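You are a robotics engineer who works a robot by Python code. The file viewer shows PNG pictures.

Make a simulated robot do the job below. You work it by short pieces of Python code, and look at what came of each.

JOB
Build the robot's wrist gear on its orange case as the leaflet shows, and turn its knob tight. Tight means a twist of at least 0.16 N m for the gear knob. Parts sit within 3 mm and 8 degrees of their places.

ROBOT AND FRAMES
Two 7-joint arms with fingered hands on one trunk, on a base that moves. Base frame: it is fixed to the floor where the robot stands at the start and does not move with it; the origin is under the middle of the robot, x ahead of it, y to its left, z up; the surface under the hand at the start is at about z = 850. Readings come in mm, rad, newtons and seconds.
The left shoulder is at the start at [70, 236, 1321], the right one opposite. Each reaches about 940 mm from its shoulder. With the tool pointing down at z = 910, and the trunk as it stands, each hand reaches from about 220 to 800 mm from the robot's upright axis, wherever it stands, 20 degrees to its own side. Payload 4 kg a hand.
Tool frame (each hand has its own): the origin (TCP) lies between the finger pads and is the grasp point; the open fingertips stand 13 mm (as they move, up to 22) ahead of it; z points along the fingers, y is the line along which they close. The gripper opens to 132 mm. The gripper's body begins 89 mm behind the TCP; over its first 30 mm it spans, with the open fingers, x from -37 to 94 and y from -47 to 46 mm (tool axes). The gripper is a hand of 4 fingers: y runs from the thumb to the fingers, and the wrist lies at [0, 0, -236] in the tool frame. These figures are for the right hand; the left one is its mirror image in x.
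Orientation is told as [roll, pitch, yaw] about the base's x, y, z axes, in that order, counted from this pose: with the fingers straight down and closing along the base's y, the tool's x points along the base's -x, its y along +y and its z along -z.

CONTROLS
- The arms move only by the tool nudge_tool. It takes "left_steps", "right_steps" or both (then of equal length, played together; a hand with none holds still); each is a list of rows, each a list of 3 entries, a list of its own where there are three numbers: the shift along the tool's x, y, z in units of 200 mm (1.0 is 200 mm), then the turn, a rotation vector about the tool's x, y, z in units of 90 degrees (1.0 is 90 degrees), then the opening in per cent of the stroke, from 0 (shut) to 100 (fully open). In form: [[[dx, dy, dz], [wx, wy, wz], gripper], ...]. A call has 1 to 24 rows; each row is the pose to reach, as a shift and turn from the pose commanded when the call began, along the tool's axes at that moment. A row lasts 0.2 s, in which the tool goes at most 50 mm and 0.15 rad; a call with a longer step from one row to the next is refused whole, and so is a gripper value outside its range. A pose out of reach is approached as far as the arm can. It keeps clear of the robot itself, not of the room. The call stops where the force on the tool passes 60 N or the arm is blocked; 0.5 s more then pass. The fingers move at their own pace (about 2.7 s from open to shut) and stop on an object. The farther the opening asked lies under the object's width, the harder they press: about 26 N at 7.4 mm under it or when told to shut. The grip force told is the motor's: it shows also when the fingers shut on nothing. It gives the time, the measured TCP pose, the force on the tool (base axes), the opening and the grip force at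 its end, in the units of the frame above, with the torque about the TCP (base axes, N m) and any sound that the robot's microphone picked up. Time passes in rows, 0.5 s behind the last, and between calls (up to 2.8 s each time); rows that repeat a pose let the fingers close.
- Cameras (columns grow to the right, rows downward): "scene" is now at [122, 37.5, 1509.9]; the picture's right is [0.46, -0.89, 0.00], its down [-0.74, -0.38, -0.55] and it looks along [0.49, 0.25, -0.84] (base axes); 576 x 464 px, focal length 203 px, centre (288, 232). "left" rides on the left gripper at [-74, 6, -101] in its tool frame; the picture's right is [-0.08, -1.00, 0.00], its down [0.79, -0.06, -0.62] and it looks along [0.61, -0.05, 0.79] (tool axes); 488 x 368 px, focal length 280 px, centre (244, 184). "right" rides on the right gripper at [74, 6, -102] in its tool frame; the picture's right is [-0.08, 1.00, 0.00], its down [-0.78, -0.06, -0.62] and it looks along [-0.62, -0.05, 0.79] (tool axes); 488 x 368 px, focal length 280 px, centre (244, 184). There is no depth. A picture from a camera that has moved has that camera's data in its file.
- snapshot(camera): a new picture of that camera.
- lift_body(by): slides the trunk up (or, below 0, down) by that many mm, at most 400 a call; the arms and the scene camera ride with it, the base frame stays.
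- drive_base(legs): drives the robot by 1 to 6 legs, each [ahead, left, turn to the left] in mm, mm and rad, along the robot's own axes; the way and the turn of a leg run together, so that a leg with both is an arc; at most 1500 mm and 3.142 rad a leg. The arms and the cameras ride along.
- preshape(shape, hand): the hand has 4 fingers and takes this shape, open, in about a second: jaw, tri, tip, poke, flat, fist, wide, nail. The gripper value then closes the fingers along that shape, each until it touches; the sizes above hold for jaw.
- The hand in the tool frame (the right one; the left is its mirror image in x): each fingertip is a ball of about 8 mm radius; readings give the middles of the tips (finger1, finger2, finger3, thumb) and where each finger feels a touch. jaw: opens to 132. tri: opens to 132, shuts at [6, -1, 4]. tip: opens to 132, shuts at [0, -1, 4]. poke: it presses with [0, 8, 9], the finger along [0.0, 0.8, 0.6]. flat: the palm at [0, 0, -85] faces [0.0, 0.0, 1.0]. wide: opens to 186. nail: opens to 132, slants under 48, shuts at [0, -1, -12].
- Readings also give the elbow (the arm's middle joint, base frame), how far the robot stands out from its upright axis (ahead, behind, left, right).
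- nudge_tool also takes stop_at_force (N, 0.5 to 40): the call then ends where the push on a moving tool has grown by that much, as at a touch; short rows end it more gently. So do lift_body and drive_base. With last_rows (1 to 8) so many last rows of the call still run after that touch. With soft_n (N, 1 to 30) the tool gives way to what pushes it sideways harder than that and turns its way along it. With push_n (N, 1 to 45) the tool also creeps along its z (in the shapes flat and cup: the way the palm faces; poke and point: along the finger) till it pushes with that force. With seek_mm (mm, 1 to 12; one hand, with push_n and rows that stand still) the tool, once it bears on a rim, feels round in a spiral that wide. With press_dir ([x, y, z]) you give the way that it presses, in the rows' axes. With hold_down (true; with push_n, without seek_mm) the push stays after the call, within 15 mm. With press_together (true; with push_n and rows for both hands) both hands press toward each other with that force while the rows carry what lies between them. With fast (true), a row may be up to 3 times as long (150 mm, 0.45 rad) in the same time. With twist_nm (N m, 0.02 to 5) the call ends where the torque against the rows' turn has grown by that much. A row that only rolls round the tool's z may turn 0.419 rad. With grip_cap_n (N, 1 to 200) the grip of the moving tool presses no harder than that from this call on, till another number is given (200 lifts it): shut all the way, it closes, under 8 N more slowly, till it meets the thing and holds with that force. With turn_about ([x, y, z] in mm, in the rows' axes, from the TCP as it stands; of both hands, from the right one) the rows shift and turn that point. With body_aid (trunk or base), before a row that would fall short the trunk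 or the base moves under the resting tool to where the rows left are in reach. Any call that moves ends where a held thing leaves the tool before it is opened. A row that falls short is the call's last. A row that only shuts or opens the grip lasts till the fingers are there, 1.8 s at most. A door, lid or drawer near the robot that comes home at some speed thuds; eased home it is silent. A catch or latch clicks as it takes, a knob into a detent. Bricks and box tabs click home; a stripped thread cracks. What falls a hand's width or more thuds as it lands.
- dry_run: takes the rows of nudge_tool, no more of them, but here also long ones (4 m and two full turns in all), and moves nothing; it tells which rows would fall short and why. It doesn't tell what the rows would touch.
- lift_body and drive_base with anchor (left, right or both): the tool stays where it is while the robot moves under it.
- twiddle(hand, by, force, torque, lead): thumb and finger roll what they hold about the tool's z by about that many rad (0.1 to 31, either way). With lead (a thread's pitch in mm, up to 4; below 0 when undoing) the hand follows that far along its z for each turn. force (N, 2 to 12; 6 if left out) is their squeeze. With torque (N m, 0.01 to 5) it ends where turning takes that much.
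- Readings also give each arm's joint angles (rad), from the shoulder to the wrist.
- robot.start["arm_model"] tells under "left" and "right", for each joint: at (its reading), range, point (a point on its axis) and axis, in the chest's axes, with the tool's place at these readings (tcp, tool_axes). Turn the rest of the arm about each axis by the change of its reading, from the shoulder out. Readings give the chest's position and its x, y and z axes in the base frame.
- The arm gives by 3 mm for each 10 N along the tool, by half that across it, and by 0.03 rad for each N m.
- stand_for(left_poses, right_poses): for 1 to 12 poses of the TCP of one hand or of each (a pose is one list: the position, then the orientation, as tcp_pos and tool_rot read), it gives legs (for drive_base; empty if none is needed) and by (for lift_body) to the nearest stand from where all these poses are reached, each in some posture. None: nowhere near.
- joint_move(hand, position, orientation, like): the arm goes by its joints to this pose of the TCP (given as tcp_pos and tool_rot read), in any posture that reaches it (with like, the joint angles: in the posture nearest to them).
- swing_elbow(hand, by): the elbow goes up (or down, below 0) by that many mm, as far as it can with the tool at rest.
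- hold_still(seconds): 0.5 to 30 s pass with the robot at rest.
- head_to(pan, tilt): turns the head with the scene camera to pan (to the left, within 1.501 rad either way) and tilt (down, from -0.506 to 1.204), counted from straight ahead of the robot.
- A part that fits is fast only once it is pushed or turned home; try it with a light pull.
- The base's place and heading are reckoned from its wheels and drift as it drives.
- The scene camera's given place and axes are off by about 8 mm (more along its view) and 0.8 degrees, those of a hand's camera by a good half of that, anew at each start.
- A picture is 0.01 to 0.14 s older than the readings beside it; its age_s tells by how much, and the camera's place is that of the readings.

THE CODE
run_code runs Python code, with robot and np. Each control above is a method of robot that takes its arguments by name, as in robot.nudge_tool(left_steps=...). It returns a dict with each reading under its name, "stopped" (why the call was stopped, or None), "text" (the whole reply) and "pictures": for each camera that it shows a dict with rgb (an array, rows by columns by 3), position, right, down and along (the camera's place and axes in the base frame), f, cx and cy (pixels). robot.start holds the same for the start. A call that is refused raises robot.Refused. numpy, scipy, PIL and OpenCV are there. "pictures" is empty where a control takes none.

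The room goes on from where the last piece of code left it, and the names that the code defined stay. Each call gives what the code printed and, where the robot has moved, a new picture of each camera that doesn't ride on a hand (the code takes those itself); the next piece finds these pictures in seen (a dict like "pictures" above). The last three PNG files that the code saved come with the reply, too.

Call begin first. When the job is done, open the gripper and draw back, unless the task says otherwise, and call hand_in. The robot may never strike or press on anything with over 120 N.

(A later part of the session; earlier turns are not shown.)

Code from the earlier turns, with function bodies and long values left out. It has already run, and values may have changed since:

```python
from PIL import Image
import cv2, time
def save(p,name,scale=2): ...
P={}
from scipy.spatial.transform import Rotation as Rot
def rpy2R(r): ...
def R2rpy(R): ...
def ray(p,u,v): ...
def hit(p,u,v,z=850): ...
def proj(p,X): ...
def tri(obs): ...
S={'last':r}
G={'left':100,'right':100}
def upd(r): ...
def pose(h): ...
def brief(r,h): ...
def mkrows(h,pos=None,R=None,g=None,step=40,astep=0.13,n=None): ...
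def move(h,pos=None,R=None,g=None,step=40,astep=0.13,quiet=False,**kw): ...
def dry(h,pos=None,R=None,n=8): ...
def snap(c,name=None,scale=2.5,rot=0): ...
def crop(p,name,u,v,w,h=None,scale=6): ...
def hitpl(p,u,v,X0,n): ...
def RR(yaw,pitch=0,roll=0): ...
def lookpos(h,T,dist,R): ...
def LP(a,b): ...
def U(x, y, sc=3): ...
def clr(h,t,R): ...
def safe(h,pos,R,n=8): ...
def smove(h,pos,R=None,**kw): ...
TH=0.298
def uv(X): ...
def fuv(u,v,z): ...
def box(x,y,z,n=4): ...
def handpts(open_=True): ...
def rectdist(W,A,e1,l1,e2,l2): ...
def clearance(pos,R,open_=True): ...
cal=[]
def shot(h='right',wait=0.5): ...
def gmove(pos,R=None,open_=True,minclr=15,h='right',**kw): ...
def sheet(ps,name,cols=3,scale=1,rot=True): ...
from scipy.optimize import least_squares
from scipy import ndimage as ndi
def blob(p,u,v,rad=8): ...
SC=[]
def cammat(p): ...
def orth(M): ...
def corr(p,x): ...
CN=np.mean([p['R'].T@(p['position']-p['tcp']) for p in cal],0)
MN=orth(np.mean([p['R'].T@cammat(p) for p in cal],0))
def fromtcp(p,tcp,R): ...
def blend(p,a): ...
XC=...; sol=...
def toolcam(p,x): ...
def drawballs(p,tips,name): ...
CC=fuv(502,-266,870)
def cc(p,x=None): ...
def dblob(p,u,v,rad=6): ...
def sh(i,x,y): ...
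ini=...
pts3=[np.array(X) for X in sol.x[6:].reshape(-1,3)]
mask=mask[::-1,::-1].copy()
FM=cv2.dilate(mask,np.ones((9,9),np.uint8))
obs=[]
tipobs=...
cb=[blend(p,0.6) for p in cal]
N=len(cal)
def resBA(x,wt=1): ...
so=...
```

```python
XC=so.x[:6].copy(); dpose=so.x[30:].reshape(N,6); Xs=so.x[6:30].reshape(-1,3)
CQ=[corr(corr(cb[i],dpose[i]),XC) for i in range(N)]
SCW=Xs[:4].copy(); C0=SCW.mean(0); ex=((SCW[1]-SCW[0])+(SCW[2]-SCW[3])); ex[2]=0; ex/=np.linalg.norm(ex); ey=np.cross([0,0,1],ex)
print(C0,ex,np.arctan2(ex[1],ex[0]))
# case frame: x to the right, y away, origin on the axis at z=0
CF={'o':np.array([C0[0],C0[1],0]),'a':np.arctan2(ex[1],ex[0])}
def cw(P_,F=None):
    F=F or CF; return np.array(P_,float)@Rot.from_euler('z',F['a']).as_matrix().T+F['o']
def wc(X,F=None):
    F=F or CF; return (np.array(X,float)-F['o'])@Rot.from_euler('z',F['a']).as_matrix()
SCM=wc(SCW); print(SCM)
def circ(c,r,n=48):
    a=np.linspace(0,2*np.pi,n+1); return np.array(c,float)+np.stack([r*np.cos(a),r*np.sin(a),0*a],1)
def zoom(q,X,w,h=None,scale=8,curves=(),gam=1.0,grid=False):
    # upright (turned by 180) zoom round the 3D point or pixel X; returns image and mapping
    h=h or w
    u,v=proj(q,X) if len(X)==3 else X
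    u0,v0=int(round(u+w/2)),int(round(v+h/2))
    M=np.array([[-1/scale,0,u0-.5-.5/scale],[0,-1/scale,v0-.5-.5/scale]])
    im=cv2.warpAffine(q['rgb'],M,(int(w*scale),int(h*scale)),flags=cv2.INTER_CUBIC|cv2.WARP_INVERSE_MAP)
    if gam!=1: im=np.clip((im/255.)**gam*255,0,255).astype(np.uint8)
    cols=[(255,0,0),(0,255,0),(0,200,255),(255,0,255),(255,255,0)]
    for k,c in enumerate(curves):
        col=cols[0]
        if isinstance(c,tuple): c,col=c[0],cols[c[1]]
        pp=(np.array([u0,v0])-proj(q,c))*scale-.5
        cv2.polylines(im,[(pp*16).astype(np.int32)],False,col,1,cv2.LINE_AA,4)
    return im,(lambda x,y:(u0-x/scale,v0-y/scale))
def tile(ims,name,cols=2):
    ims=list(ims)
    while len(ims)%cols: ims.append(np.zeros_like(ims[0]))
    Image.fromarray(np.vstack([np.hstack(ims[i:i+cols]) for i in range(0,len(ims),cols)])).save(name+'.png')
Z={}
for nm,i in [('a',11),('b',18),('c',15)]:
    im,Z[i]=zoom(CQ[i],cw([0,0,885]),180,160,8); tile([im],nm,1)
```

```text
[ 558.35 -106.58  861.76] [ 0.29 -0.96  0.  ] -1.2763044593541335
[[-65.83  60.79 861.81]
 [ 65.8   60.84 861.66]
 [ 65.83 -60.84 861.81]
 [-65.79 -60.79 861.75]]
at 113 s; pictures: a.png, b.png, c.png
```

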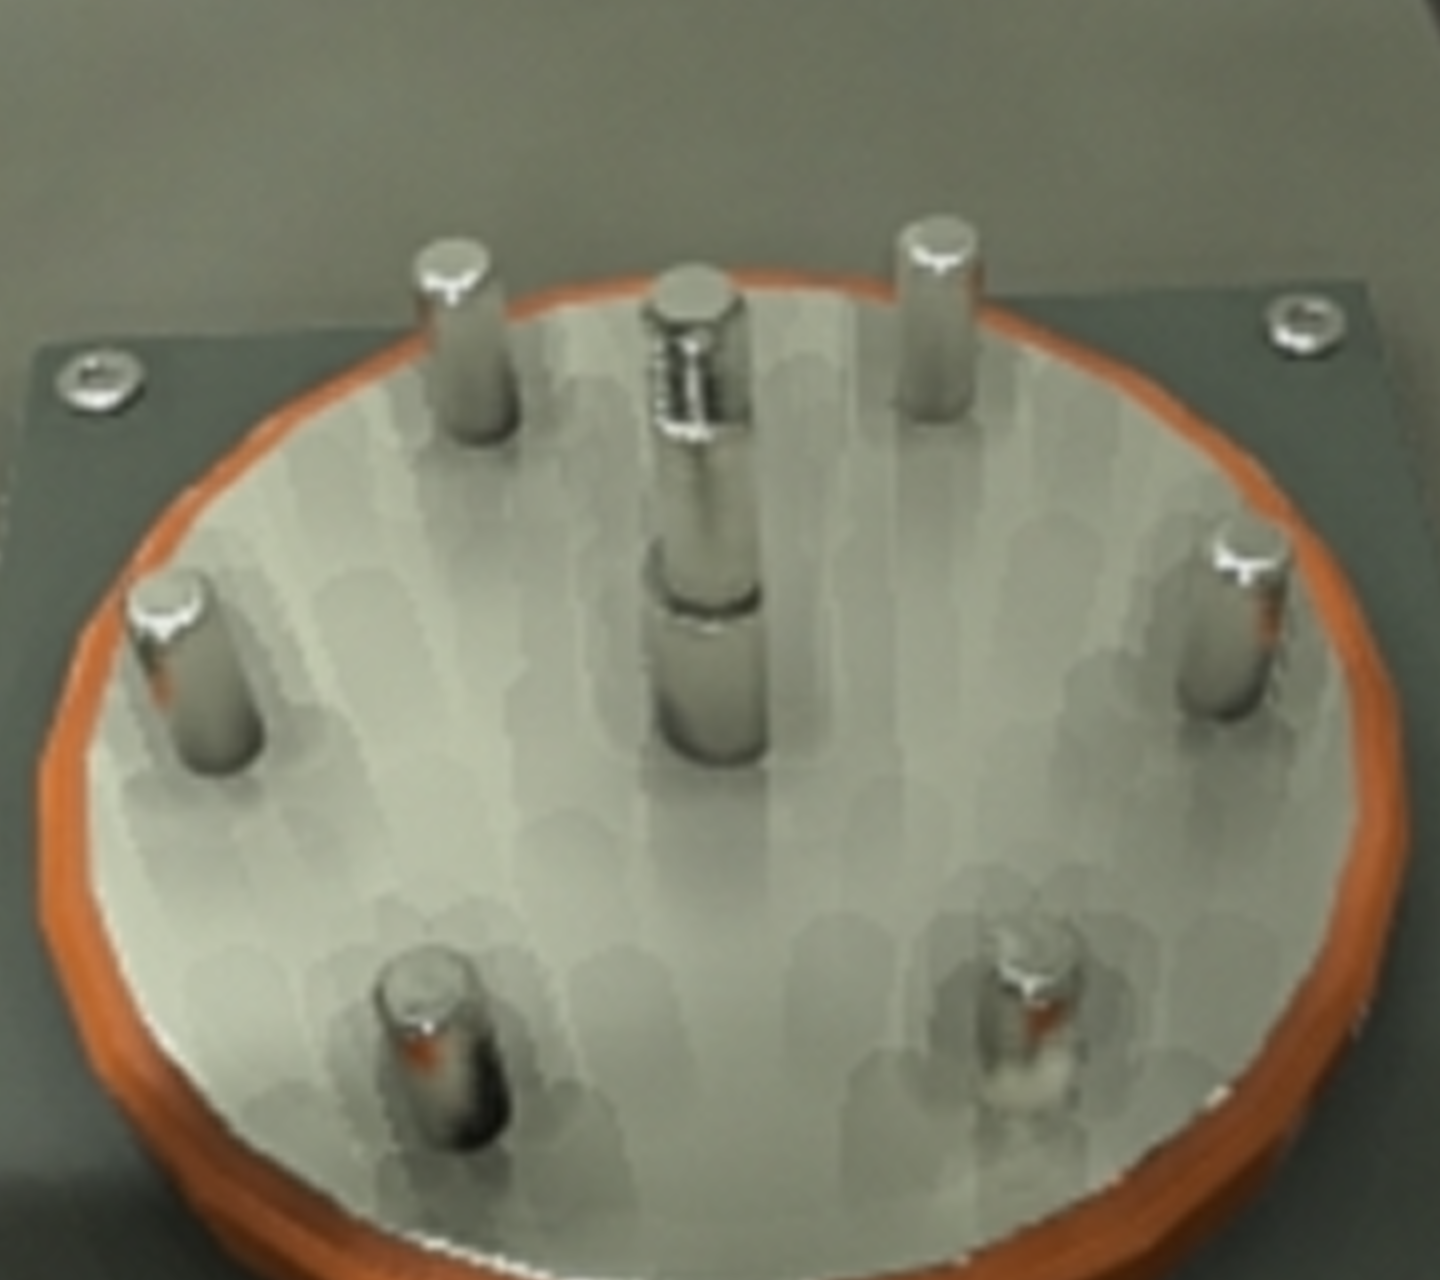

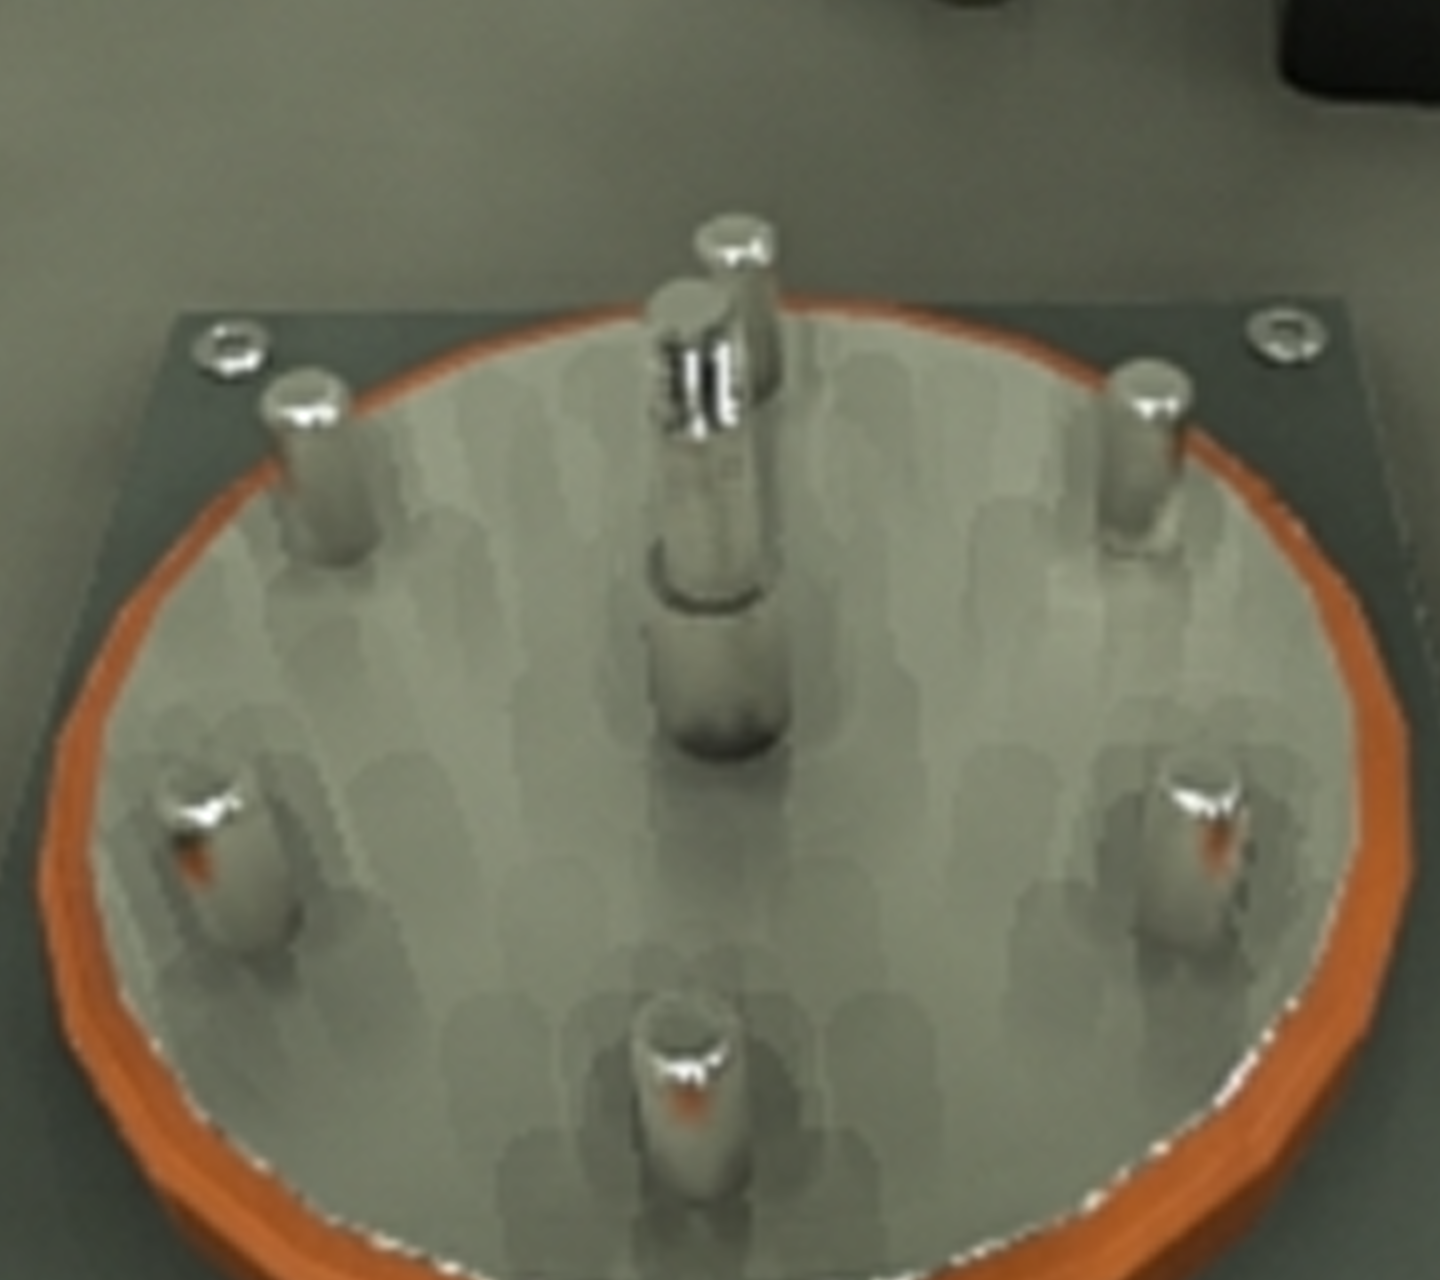

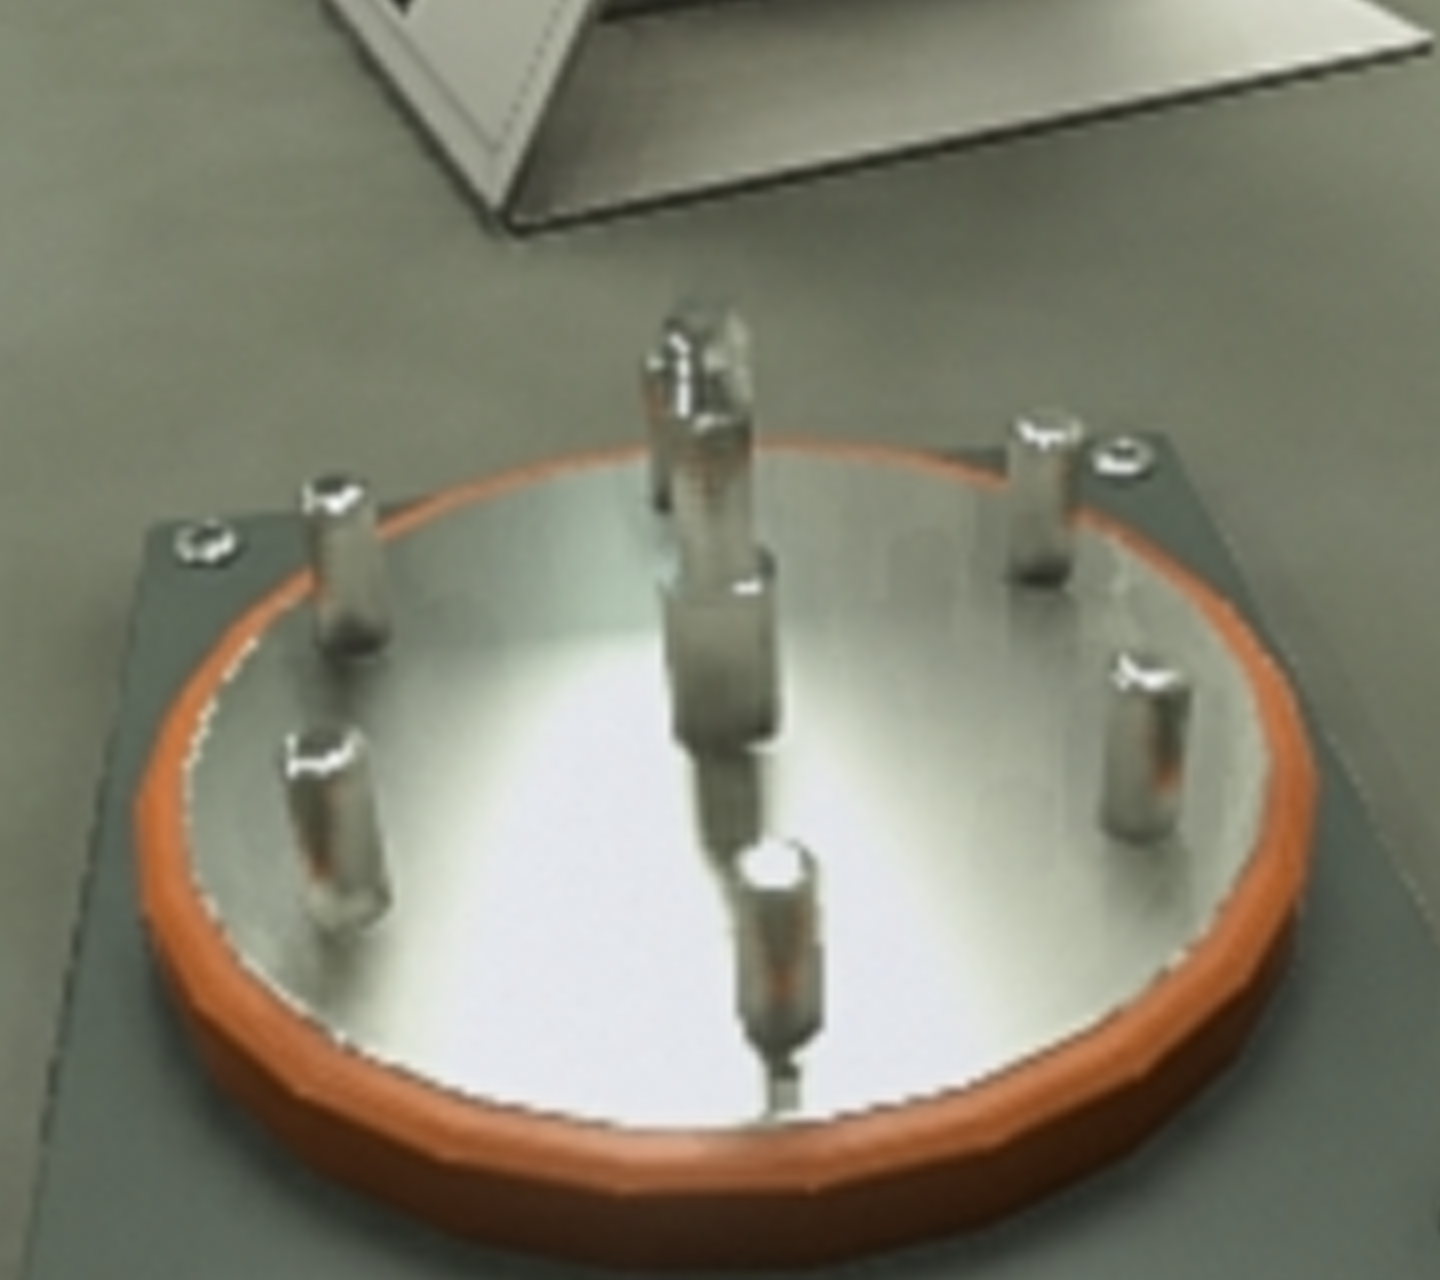

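```python
pk={0:[(11,1252,542),(18,735,236),(15,776,860)],60:[(11,938,238),(18,305,392),(15,1148,665)],120:[(11,452,262),(18,204,785),(15,1046,425)],180:[(11,166,594),(18,686,1025)],240:[(11,426,980),(18,1200,778),(15,336,490)],300:[(11,1032,950),(18,1150,382),(15,323,748)],'s':[(11,693,288),(18,690,303),(15,700,312)]}
for k,L in pk.items():
    X,e_=tri([(CQ[i],*Z[i](x,y)) for i,x,y in L]); Xc=wc(X); print(k,Xc,np.hypot(*Xc[:2]).round(2),np.degrees(np.arctan2(Xc[1],Xc[0])).round(1),np.abs(e_).max())
# pin feet / steps: intersect with the vertical through a known point
def zon(q,u,v,XY):
    o,d=ray(q,u,v); t_=((XY[:2]-o[:2])@d[:2])/(d[:2]@d[:2]); return (o+d*t_)[2]
print('foot',zon(CQ[11],*Z[11](712,768),cw([0,-5.5,0])),zon(CQ[18],*Z[18](722,762),cw([-5.5,0,0])),zon(CQ[15],*Z[15](724,748),cw([3.5,0,0])))
print('step',zon(CQ[11],*Z[11](706,622),cw([0,-5.5,0])),zon(CQ[18],*Z[18](708,620),cw([-5.5,0,0])),zon(CQ[15],*Z[15](720,592),cw([3.5,0,0])))
print('thread',zon(CQ[11],*Z[11](698,440),cw([0,-4,0])),zon(CQ[18],*Z[18](700,440),cw([-4,0,0])))
```

```text
0 [ 44.9    0.09 893.86] 44.9 0.1 0.0
60 [ 22.41  38.63 893.98] 44.66 59.9 0.6
120 [-22.44  38.88 893.89] 44.89 120.0 0.2
180 [-44.55  -0.07 894.42] 44.55 -179.9 0.2
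240 [-22.39 -38.48 893.77] 44.51 -120.2 0.1
300 [ 22.49 -38.66 893.81] 44.73 -59.8 0.6
s [  0.16  -0.01 923.  ] 0.16 -4.3 0.5
foot 874.2043428116988 874.7971585195362 873.8023910368556
step 893.7167309680995 893.7539158069598 893.5337402945643
thread 912.4615562707545 912.8286268521365
at 113 s; pictures: none, as the robot has not moved
```

```python
PR=44.8; ZF=874.0; ZP=893.9
def pin(k): a=np.radians(60*k); return np.array([PR*np.cos(a),PR*np.sin(a),ZP])
def casecurves(F=None):
    c=[cw(circ(pin(k),2.8),F) for k in range(6)]+[(cw(circ(pin(k)*[1,1,0]+[0,0,ZF],3.7),F),1) for k in range(6)]
    c+=[cw(circ([0,0,923],3),F),(cw(circ([0,0,893.7],5.5),F),2),(cw(circ([0,0,ZF],5.5),F),1),(cw(circ([0,0,912.6],4),F),3)]+[(cw(circ(s_,4),F),4) for s_ in SCM]
    return c
im,_=zoom(CQ[11],cw([0,0,885]),180,160,7,casecurves()); tile([im],'a',1)
r2=fuv(485,-420,860); r1=fuv(380,-270,860)
ims=[];ZZ=[]
for i,X in [(0,r2),(1,r2),(10,r2),(5,r2),(7,r2),(18,r2),(3,r1),(5,r1),(17,r1)]:
    im,m=zoom(CQ[i],X,50,50,9); ims.append(im); ZZ.append((i,m))
tile(ims,'b',3)
```

```text
at 113 s; pictures: a.png, b.png
```

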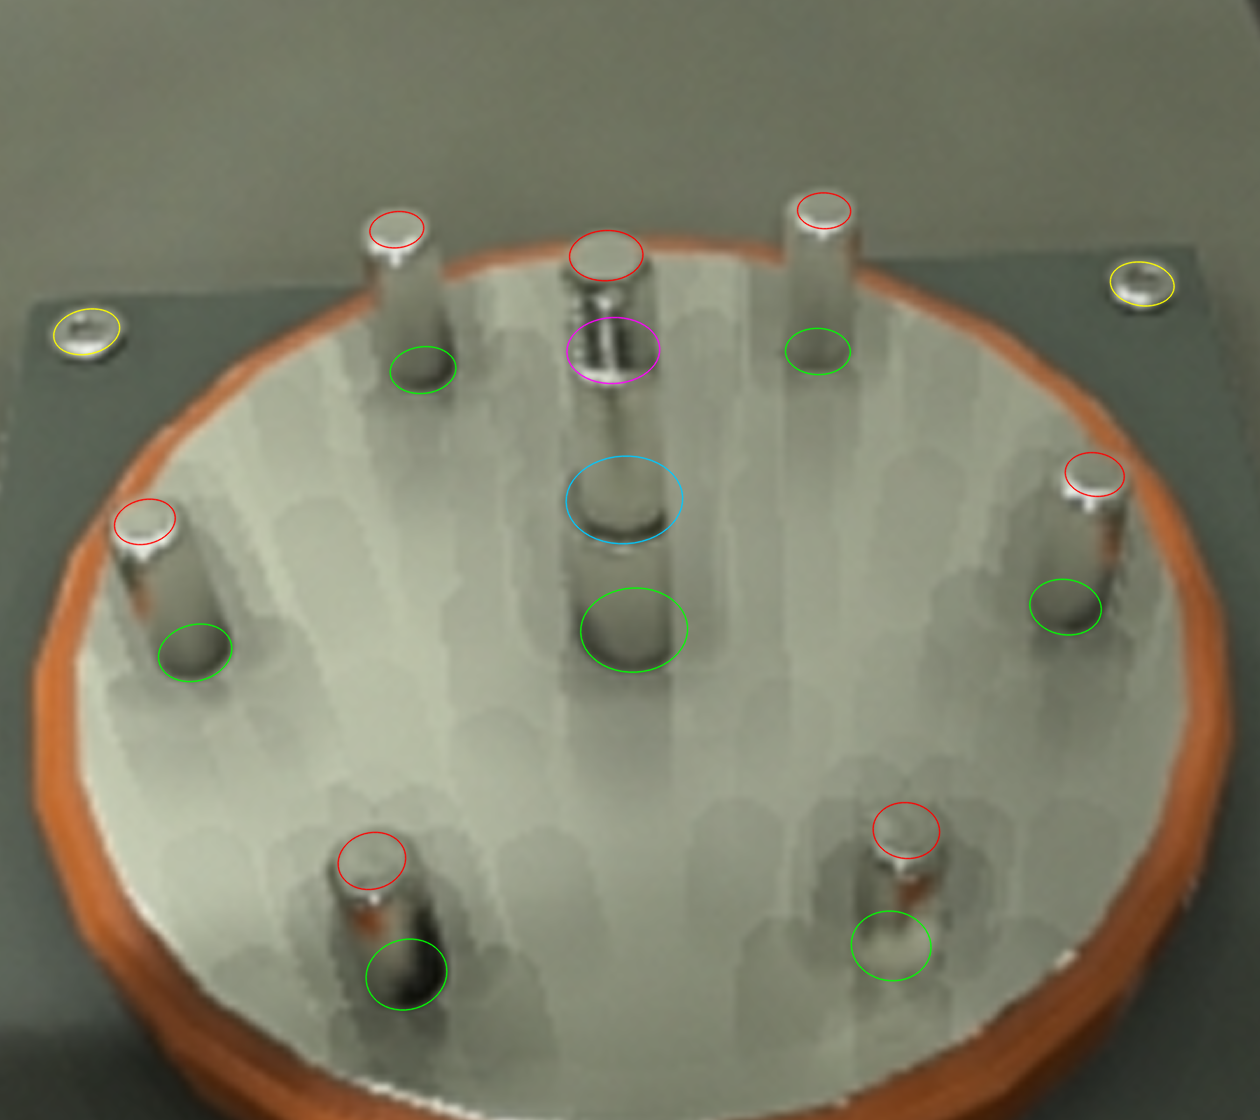

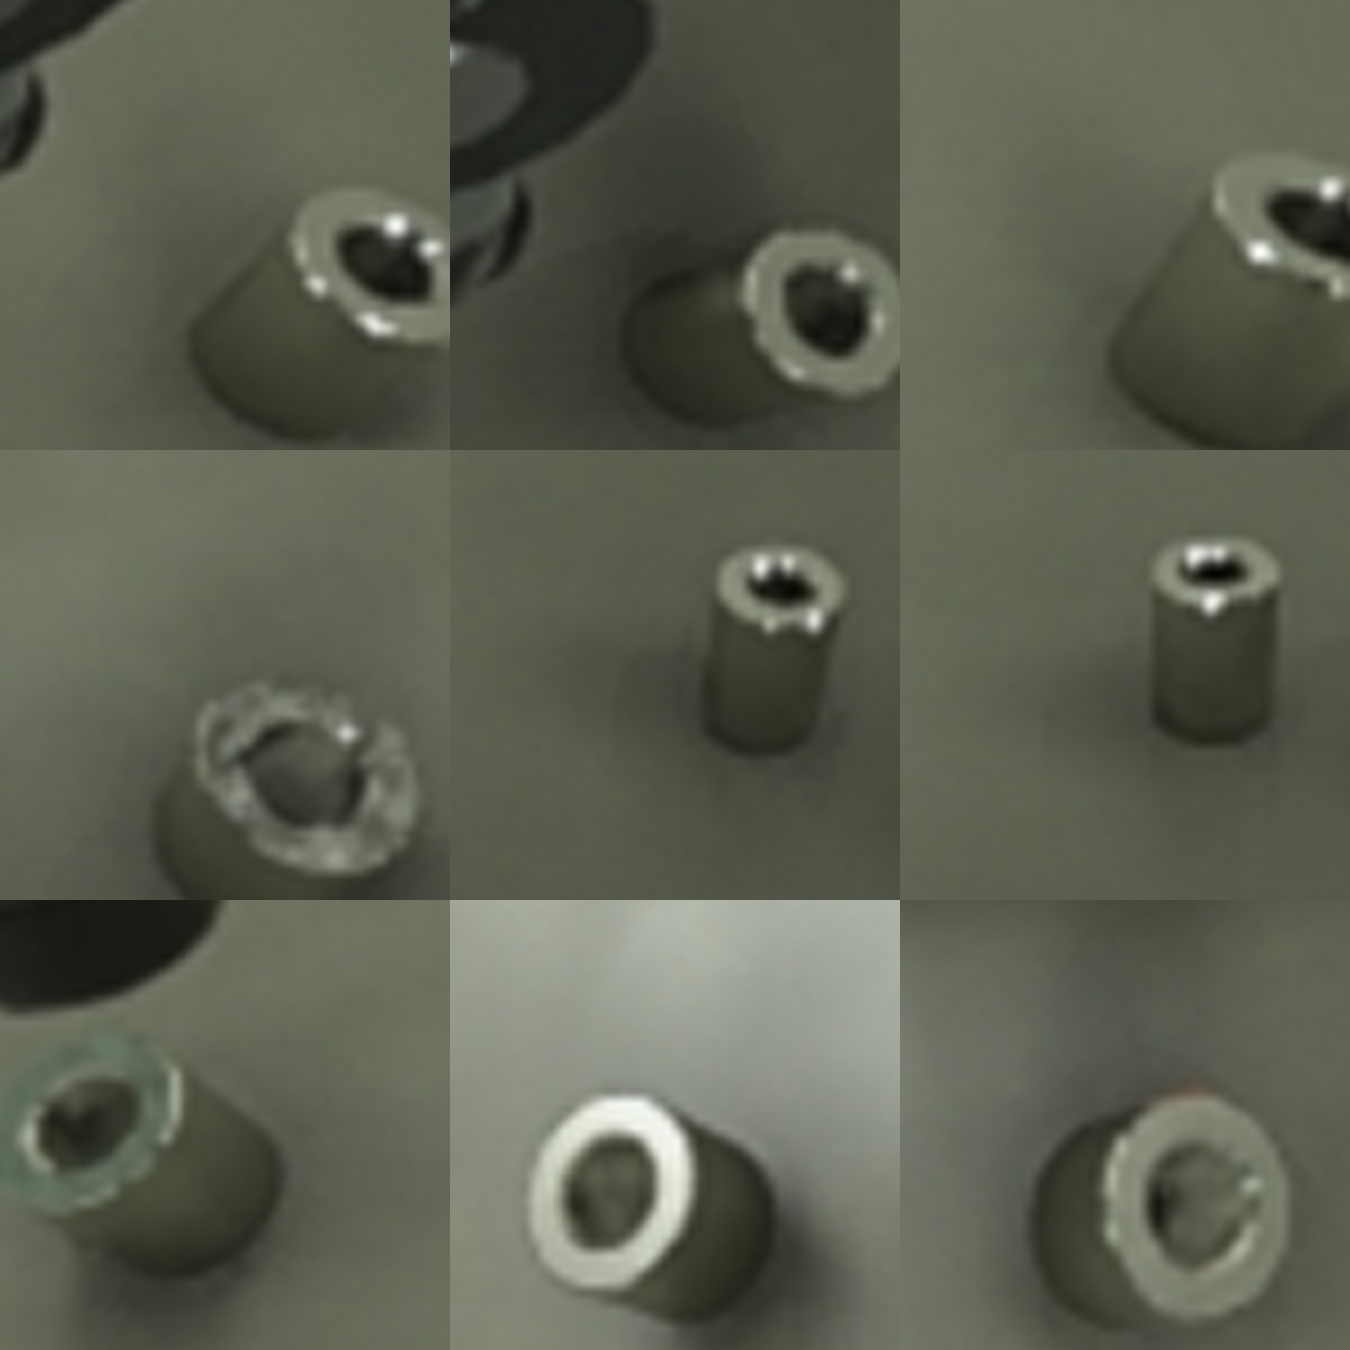

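```python
def T(k,x,y): i,m=ZZ[k]; return (CQ[i],*m(x%450,y%450))
RO2,e_=tri([T(1,826,311),T(3,305,778),T(4,780,587),T(5,1215,570),T(0,385,265)]); print(uv(RO2),e_)
RO1,e_=tri([T(6,86,1124),T(7,611,1192),T(8,1198,1206)]); print(uv(RO1),e_)
def rollc(X,h=23,R=8,r=4.4): return [circ(X,R),(circ(X,r),1),(circ(X-[0,0,h],R),2)]
ims=[]
for i,X in [(0,RO2),(1,RO2),(10,RO2),(11,RO2),(7,RO2),(18,RO2),(3,RO1),(5,RO1),(17,RO1)]:
    im,m=zoom(CQ[i],X-[0,0,10],50,50,9,rollc(X),gam=0.8); ims.append(im)
tile(ims,'b',3)
```

```text
[ 473.49 -424.79  870.92] [array([-0.3,  0.1]), array([0. , 0.7]), array([-0.1, -0.2]), array([-0.2, -0.3]), array([-0.4,  0. ])]
[ 373.06 -272.47  870.61] [array([-0.1,  0.1]), array([-0. ,  0.1]), array([-0.1, -0.2])]
at 113 s; pictures: b.png
```

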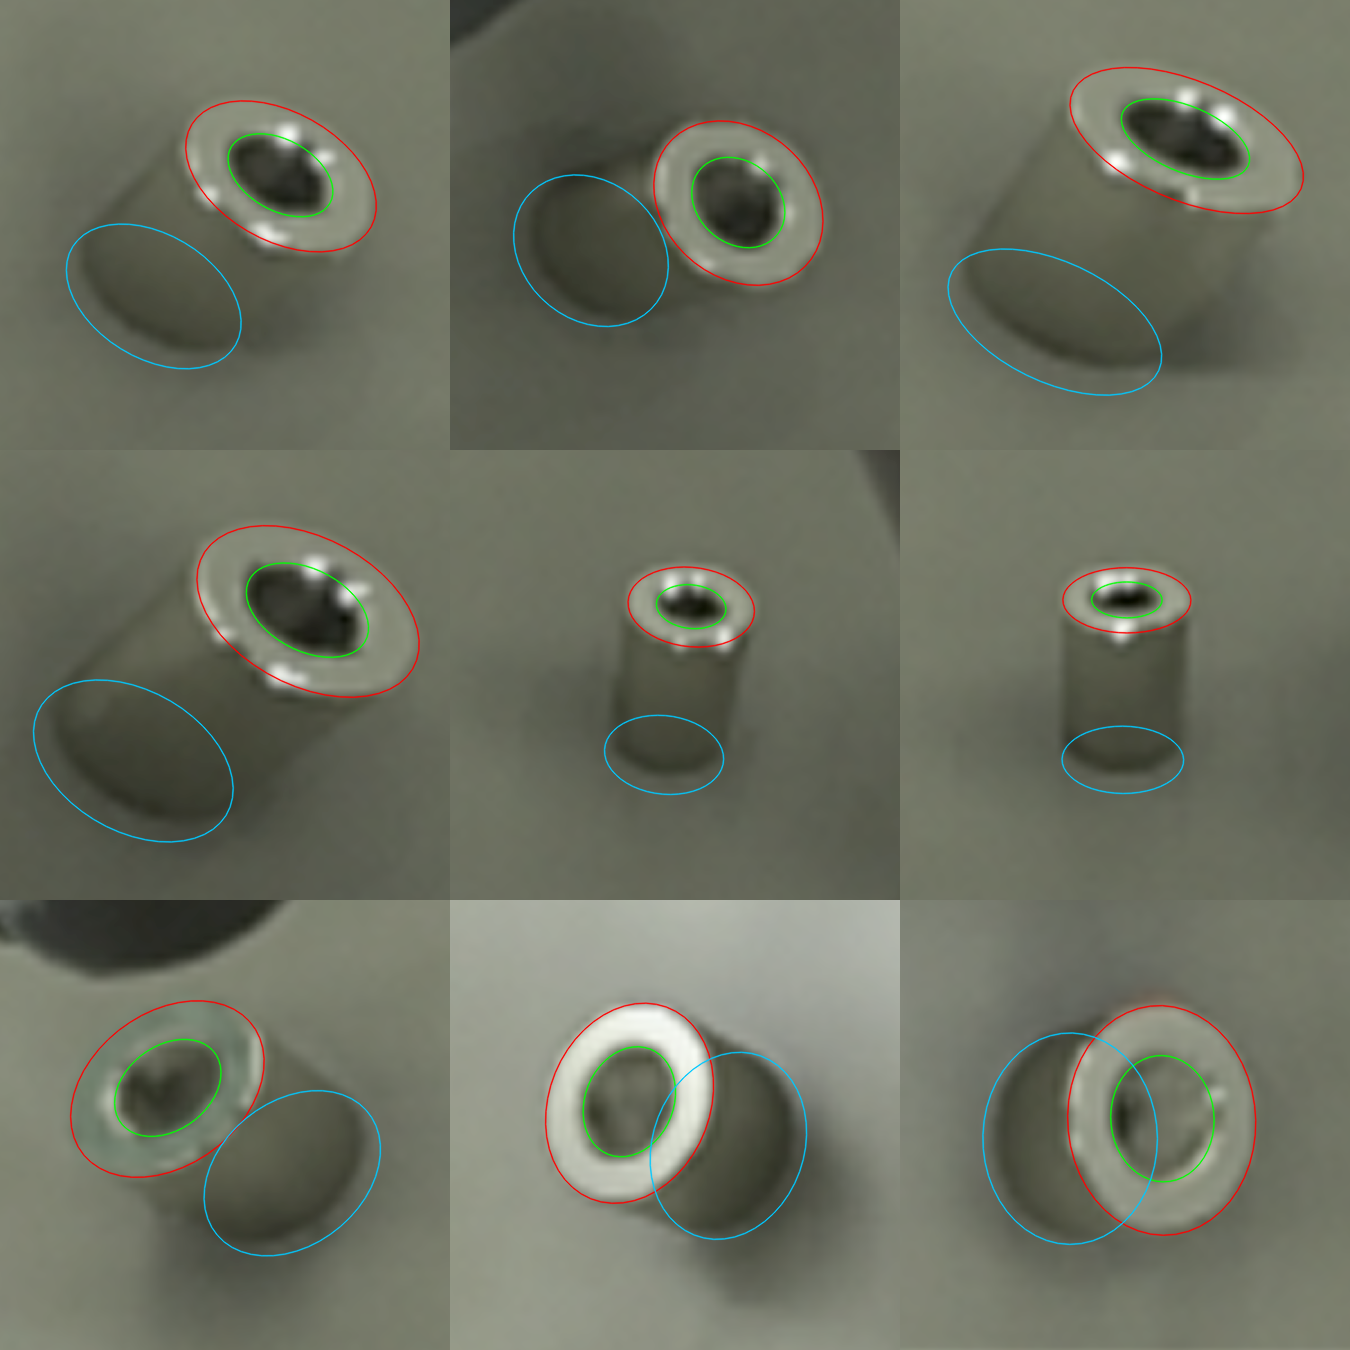

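```python
ZT=850.3; RH=20.5
def view(wait=0.5):
    p=shot('right',wait); q=cc(p); q['tool']=toolof(q); return q
TC=toolcam(cal[0],XC); TCp=TC['position']; TCm=cammat(TC)
def toolof(q):
    R=orth(cammat(q))@TCm.T; return q['position']-R@TCp,R
def intool(q):
    o=dict(q); o['position']=TCp; o['right'],o['down'],o['along']=TCm.T; return o
def grads(q,sig=0.6):
    f=q['rgb'].astype(float); f=(f/255)**0.7*255
    return [ndi.gaussian_filter(f[...,c],sig) for c in range(3)]
def edgescore(q,Gs,curves,cap=25):
    s=0;n=0
    for c in curves:
        pp=proj(q,c); t=np.gradient(pp,axis=0); nn=np.stack([t[:,1],-t[:,0]],1); nn/=np.linalg.norm(nn,axis=1)[:,None]+1e-9
        a=pp+nn*0.6-.5; b=pp-nn*0.6-.5
        d=np.stack([ndi.map_coordinates(g,[a[:,1],a[:,0]],order=1,mode='nearest')-ndi.map_coordinates(g,[b[:,1],b[:,0]],order=1,mode='nearest') for g in Gs])
        m=np.sqrt((d**2).mean(0)); s+=(cap*np.tanh(m/cap)).sum(); n+=len(m)
    return s/n
from scipy.optimize import minimize
import itertools
def fitmodel(qs,fn,x0,rng,step,cap=25):
    if isinstance(qs,dict): qs=[qs]
    Gs=[grads(q) for q in qs]; x0=np.array(x0,float)
    f=lambda x:-np.mean([edgescore(q,g,fn(x,q),cap) for q,g in zip(qs,Gs)])
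    axes=[np.arange(-r,r+1e-6,s_) if r>0 else [0] for r,s_ in zip(rng,step)]
    best=min((x0+np.array(d) for d in itertools.product(*axes)),key=f)
    so=minimize(f,best,method='Nelder-Mead',options=dict(initial_simplex=np.vstack([best,best+np.diag(np.array(step)*0.5)]),xatol=0.01,fatol=0.001))
    return so.x,-so.fun
def fitroller(q,X0,rng=4):
    x,s_=fitmodel(q,lambda x,q:[circ([x[0],x[1],X0[2]],7.85),circ([x[0],x[1],X0[2]],4.3)],X0[:2],[rng,rng],[0.7,0.7])
    return np.array([x[0],x[1],X0[2]]),s_
def rel(d,dyaw=0,g=None,h='right',tool=False,n=None,step=10,hold=0,quiet=True,**kw):
    # shift relative to the commanded pose
    if g is not None: G[h]=g
    p0,R=pose(h); d=np.array(d,float); dt=d if tool else R.T@d; w=R.T@np.array([0,0,dyaw]) if np.isscalar(dyaw) else R.T@np.array(dyaw)
    n=n or int(max(1,np.ceil(np.linalg.norm(d)/step),np.ceil(np.linalg.norm(w)/0.12)))
    rows=[[list(map(float,dt*k/n/200)),list(map(float,w*k/n/(np.pi/2))),float(G[h])] for k in range(1,n+1)]
    rows+=[rows[-1]]*hold
    r=upd(robot.nudge_tool(**{h+'_steps':rows},**kw))
    if not quiet or r['stopped']: brief(r,h)
    return r
gmove(fuv(420,-272,990),RR(TH),quiet=True)
move('right',g=32,quiet=True)
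gmove([RO1[0],RO1[1],905],RR(TH),open_=False,step=20)
q=view(); X,s_=fitroller(q,np.array([RO1[0],RO1[1],ZT+RH])); print(X,RO1,s_,q['tool'][0],R2rpy(q['tool'][1])*1000)
tile([zoom(q,X,200,150,6,rollc(X,RH))[0]],'a',1)
```

```text
right t 119.2 pos [437.8, -153.1, 904.9] rot [-0.001, -0.009, 0.297] F [0.2, 0.3, 0.9] M [0.0, 0.01, 0.0] w 42.1 gf 0.0 stop None
   | right joints allow a turn about the tool's z of: [1.745, -4.189]
[ 434.81 -150.13  870.8 ] [ 436.62 -150.93  870.61] 1.3922392476716199 [ 437.02 -153.21  904.96] [  0.48  -8.64 297.76]
at 120 s; pictures: scene, a.png
```

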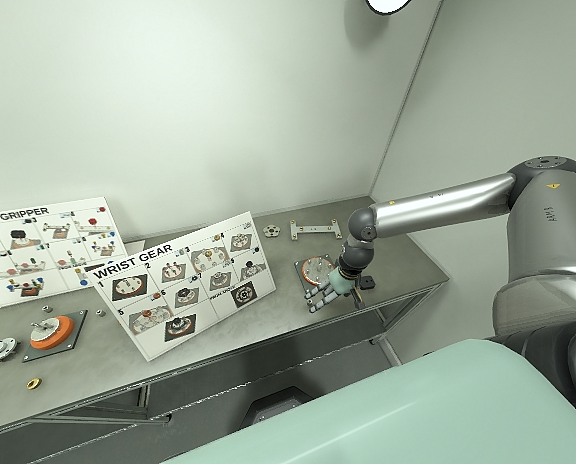

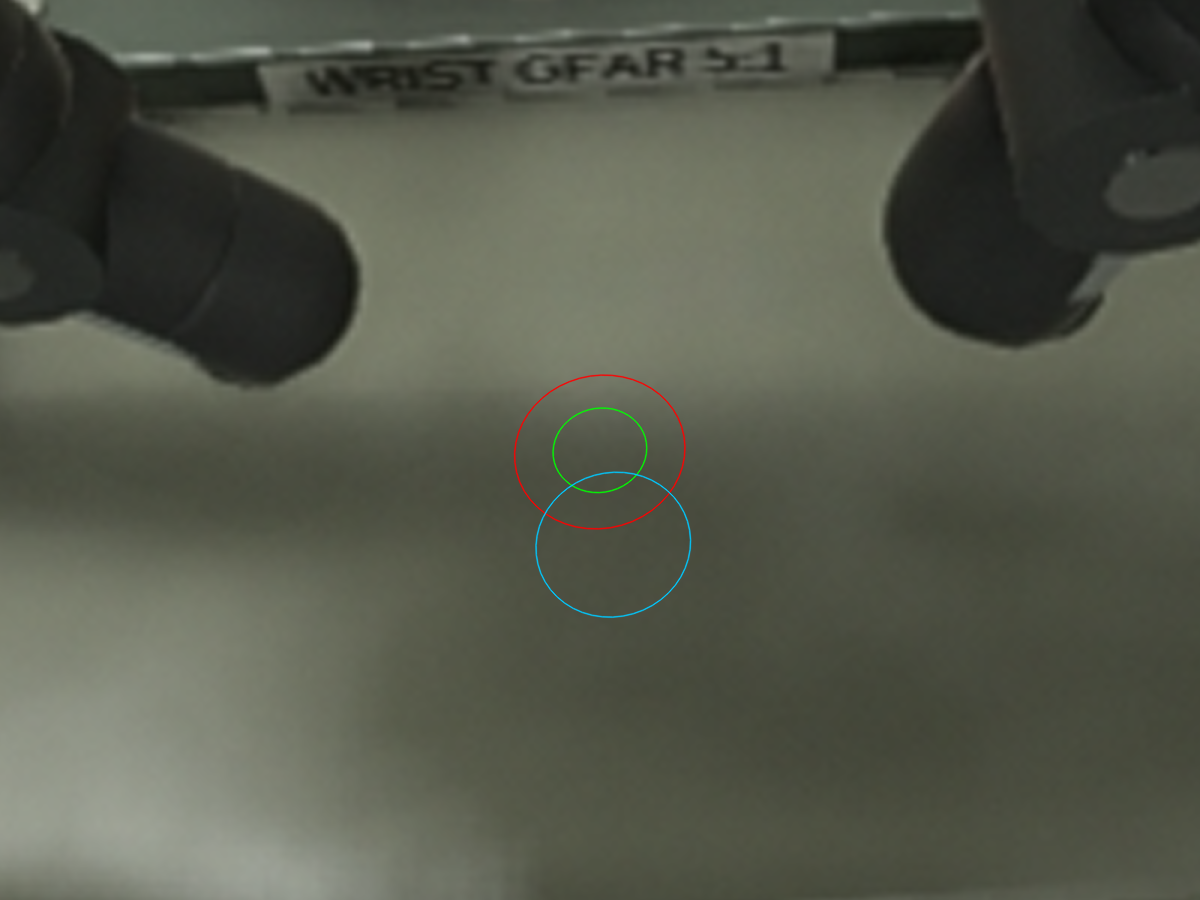

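```python
save(dict(rgb=q['rgb'][::-1,::-1]),'a.png',3)
ps=snap('scene'); crop(ps,'b',330,290,140,110,8)
print(S['last']['text'])
```

```text
clock: 119.8
left_tcp_pos: [-20.4, 579.6, 1132.5]
left_tool_rot: [0.002, 0.0, 0.489]
left_contact_force: [0.9, -0.1, 1.3]
left_mean force: [0.03, -0.06, 0.03]
left_moment: [0.0, 0.0, -0.01]
left_width: 132.1
left_gripper_force: 0.0
left_shape: jaw
left_fingertips: [[-23.2, 74.1, 5.2], [-0.6, 73.7, 4.7], [23.7, 74.7, 5.2], [0.0, -76.0, 3.4]]
left_joint angles: [0.831, 2.529, -1.03, 2.299, -1.192, 0.457, -2.918]
left_elbow: [-245.0, 404.5, 1519.3]
right_tcp_pos: [437.6, -153.2, 904.6]
right_tool_rot: [0.001, -0.009, 0.297]
right_contact_force: [0.5, 0.3, 0.4]
right_mean force: [-0.17, -0.11, 0.14]
right_moment: [0.03, 0.0, 0.0]
right_width: 42.1
right_gripper_force: 0.1
right_shape: tip
right_fingertips: [[23.0, 102.0, -12.2], [-0.3, 28.6, 5.1], [-23.1, 100.7, -8.5], [-0.3, -30.1, 3.6]]
right_joint angles: [1.717, 0.991, -2.166, 2.232, -1.136, -0.227, 1.162]
right_elbow: [417.5, -408.5, 1337.6]
trunk travel left (down, up): [-805.0, 135.0]
robot x, y, heading: [-2.8, 0.5, 0.291]
stands out: [448.0, 288.0, 649.0, 589.0]
chest position: [2.4, 0.1, 1324.7]
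chest axes: [[0.9578, 0.2874, -0.0014], [-0.2874, 0.9578, -0.0004], [0.0012, 0.0008, 1.0]]
head pan, tilt: [-0.298, 0.799]
at 120 s; pictures: a.png, b.png
```

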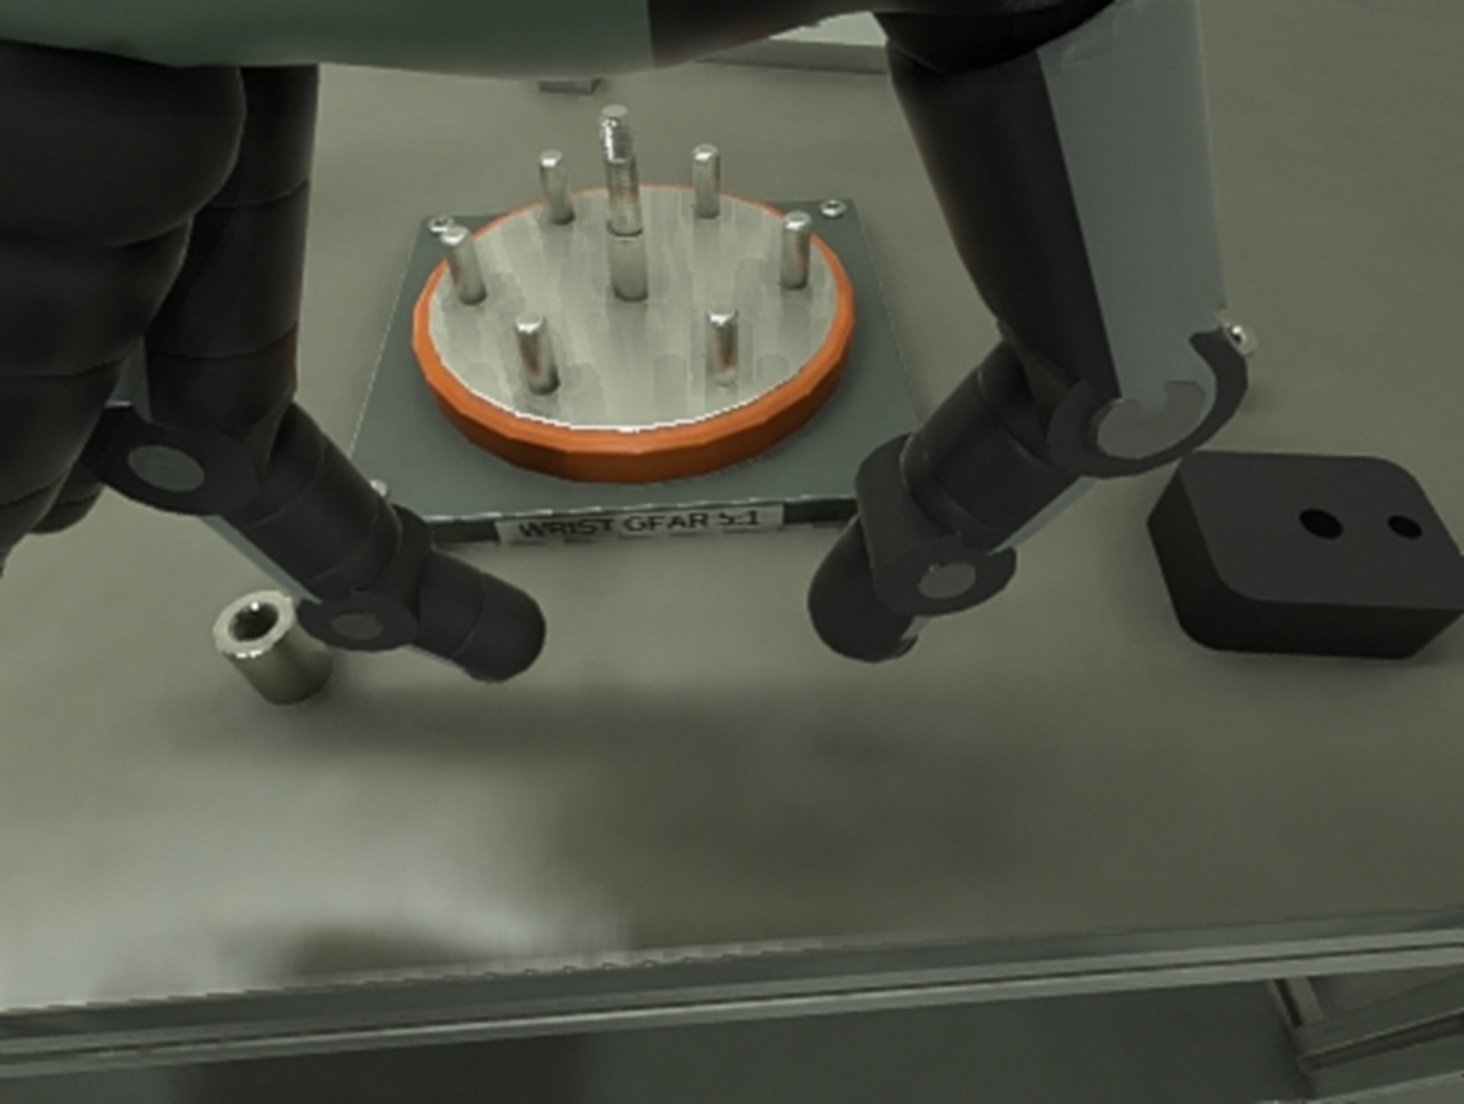

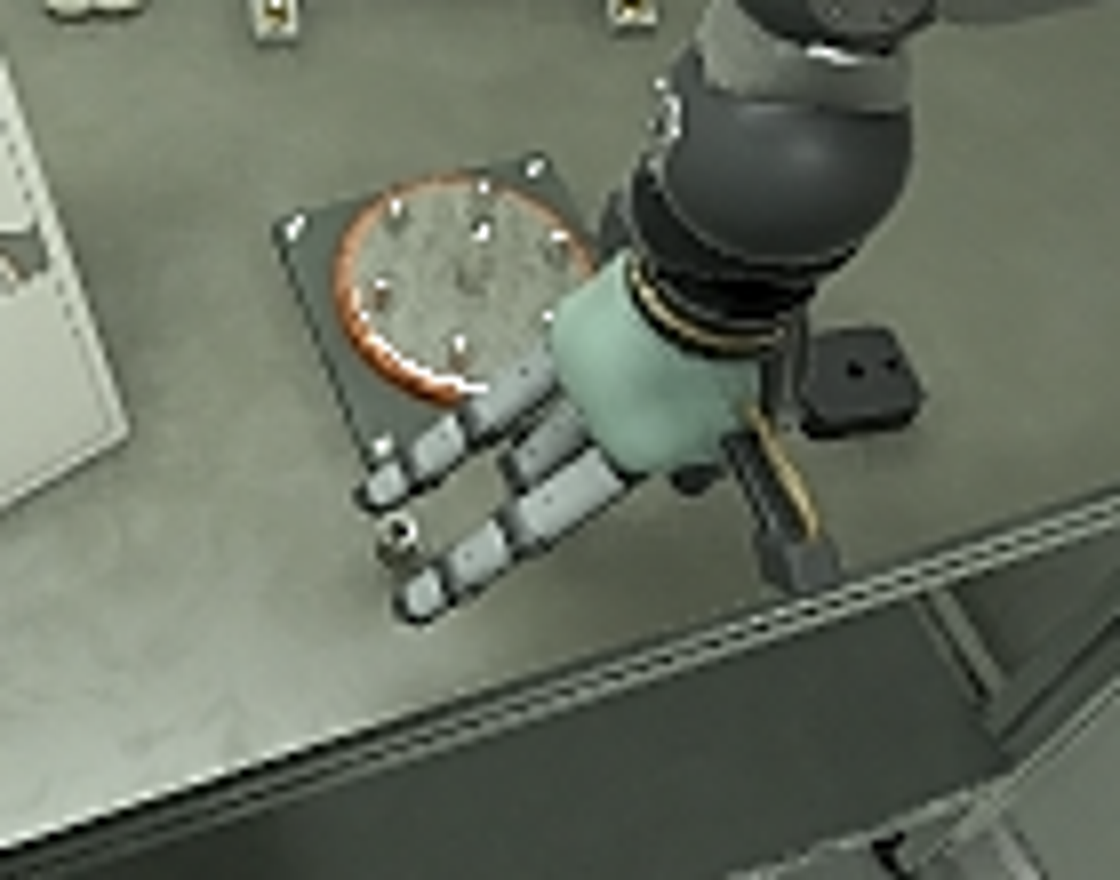

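```python
X=hit(q,*U(254,622),ZT+RH); X,s_=fitroller(q,X); print(uv(X),s_)
print([np.round(proj(q,cw(s_))-U(*xy),1) for s_,xy in [(SCM[0],(441,225)),(SCM[1],(833,208))]])
RO1=X
rel([0,0,15])
gmove([RO1[0],RO1[1],915],RR(TH),open_=False,step=20)
q=view(); X,s_=fitroller(q,RO1); print(X,RO1,s_,q['tool'][0],R2rpy(q['tool'][1])*1000)
tile([zoom(q,X,200,150,6,rollc(X,RH))[0]],'a',1)
```

```text
[ 398.33 -187.94  870.8 ] 21.07324416950663
[array([-0.7,  0.3]), array([-0.2, -0.1])]
right t 122.5 pos [435.9, -63.2, 914.1] rot [-0.001, 0.002, 0.299] F [-0.9, -0.7, 0.2] M [-0.02, -0.05, -0.01] w 42.1 gf 0.1 stop None
   | right joints allow a turn about the tool's z of: [1.571, -4.363]
[436.55 -63.33 870.8 ] [435.95 -62.7  870.8 ] 17.011986484696735 [435.67 -62.75 913.47] [ -1.35   1.62 298.24]
at 123 s; pictures: scene, a.png
```

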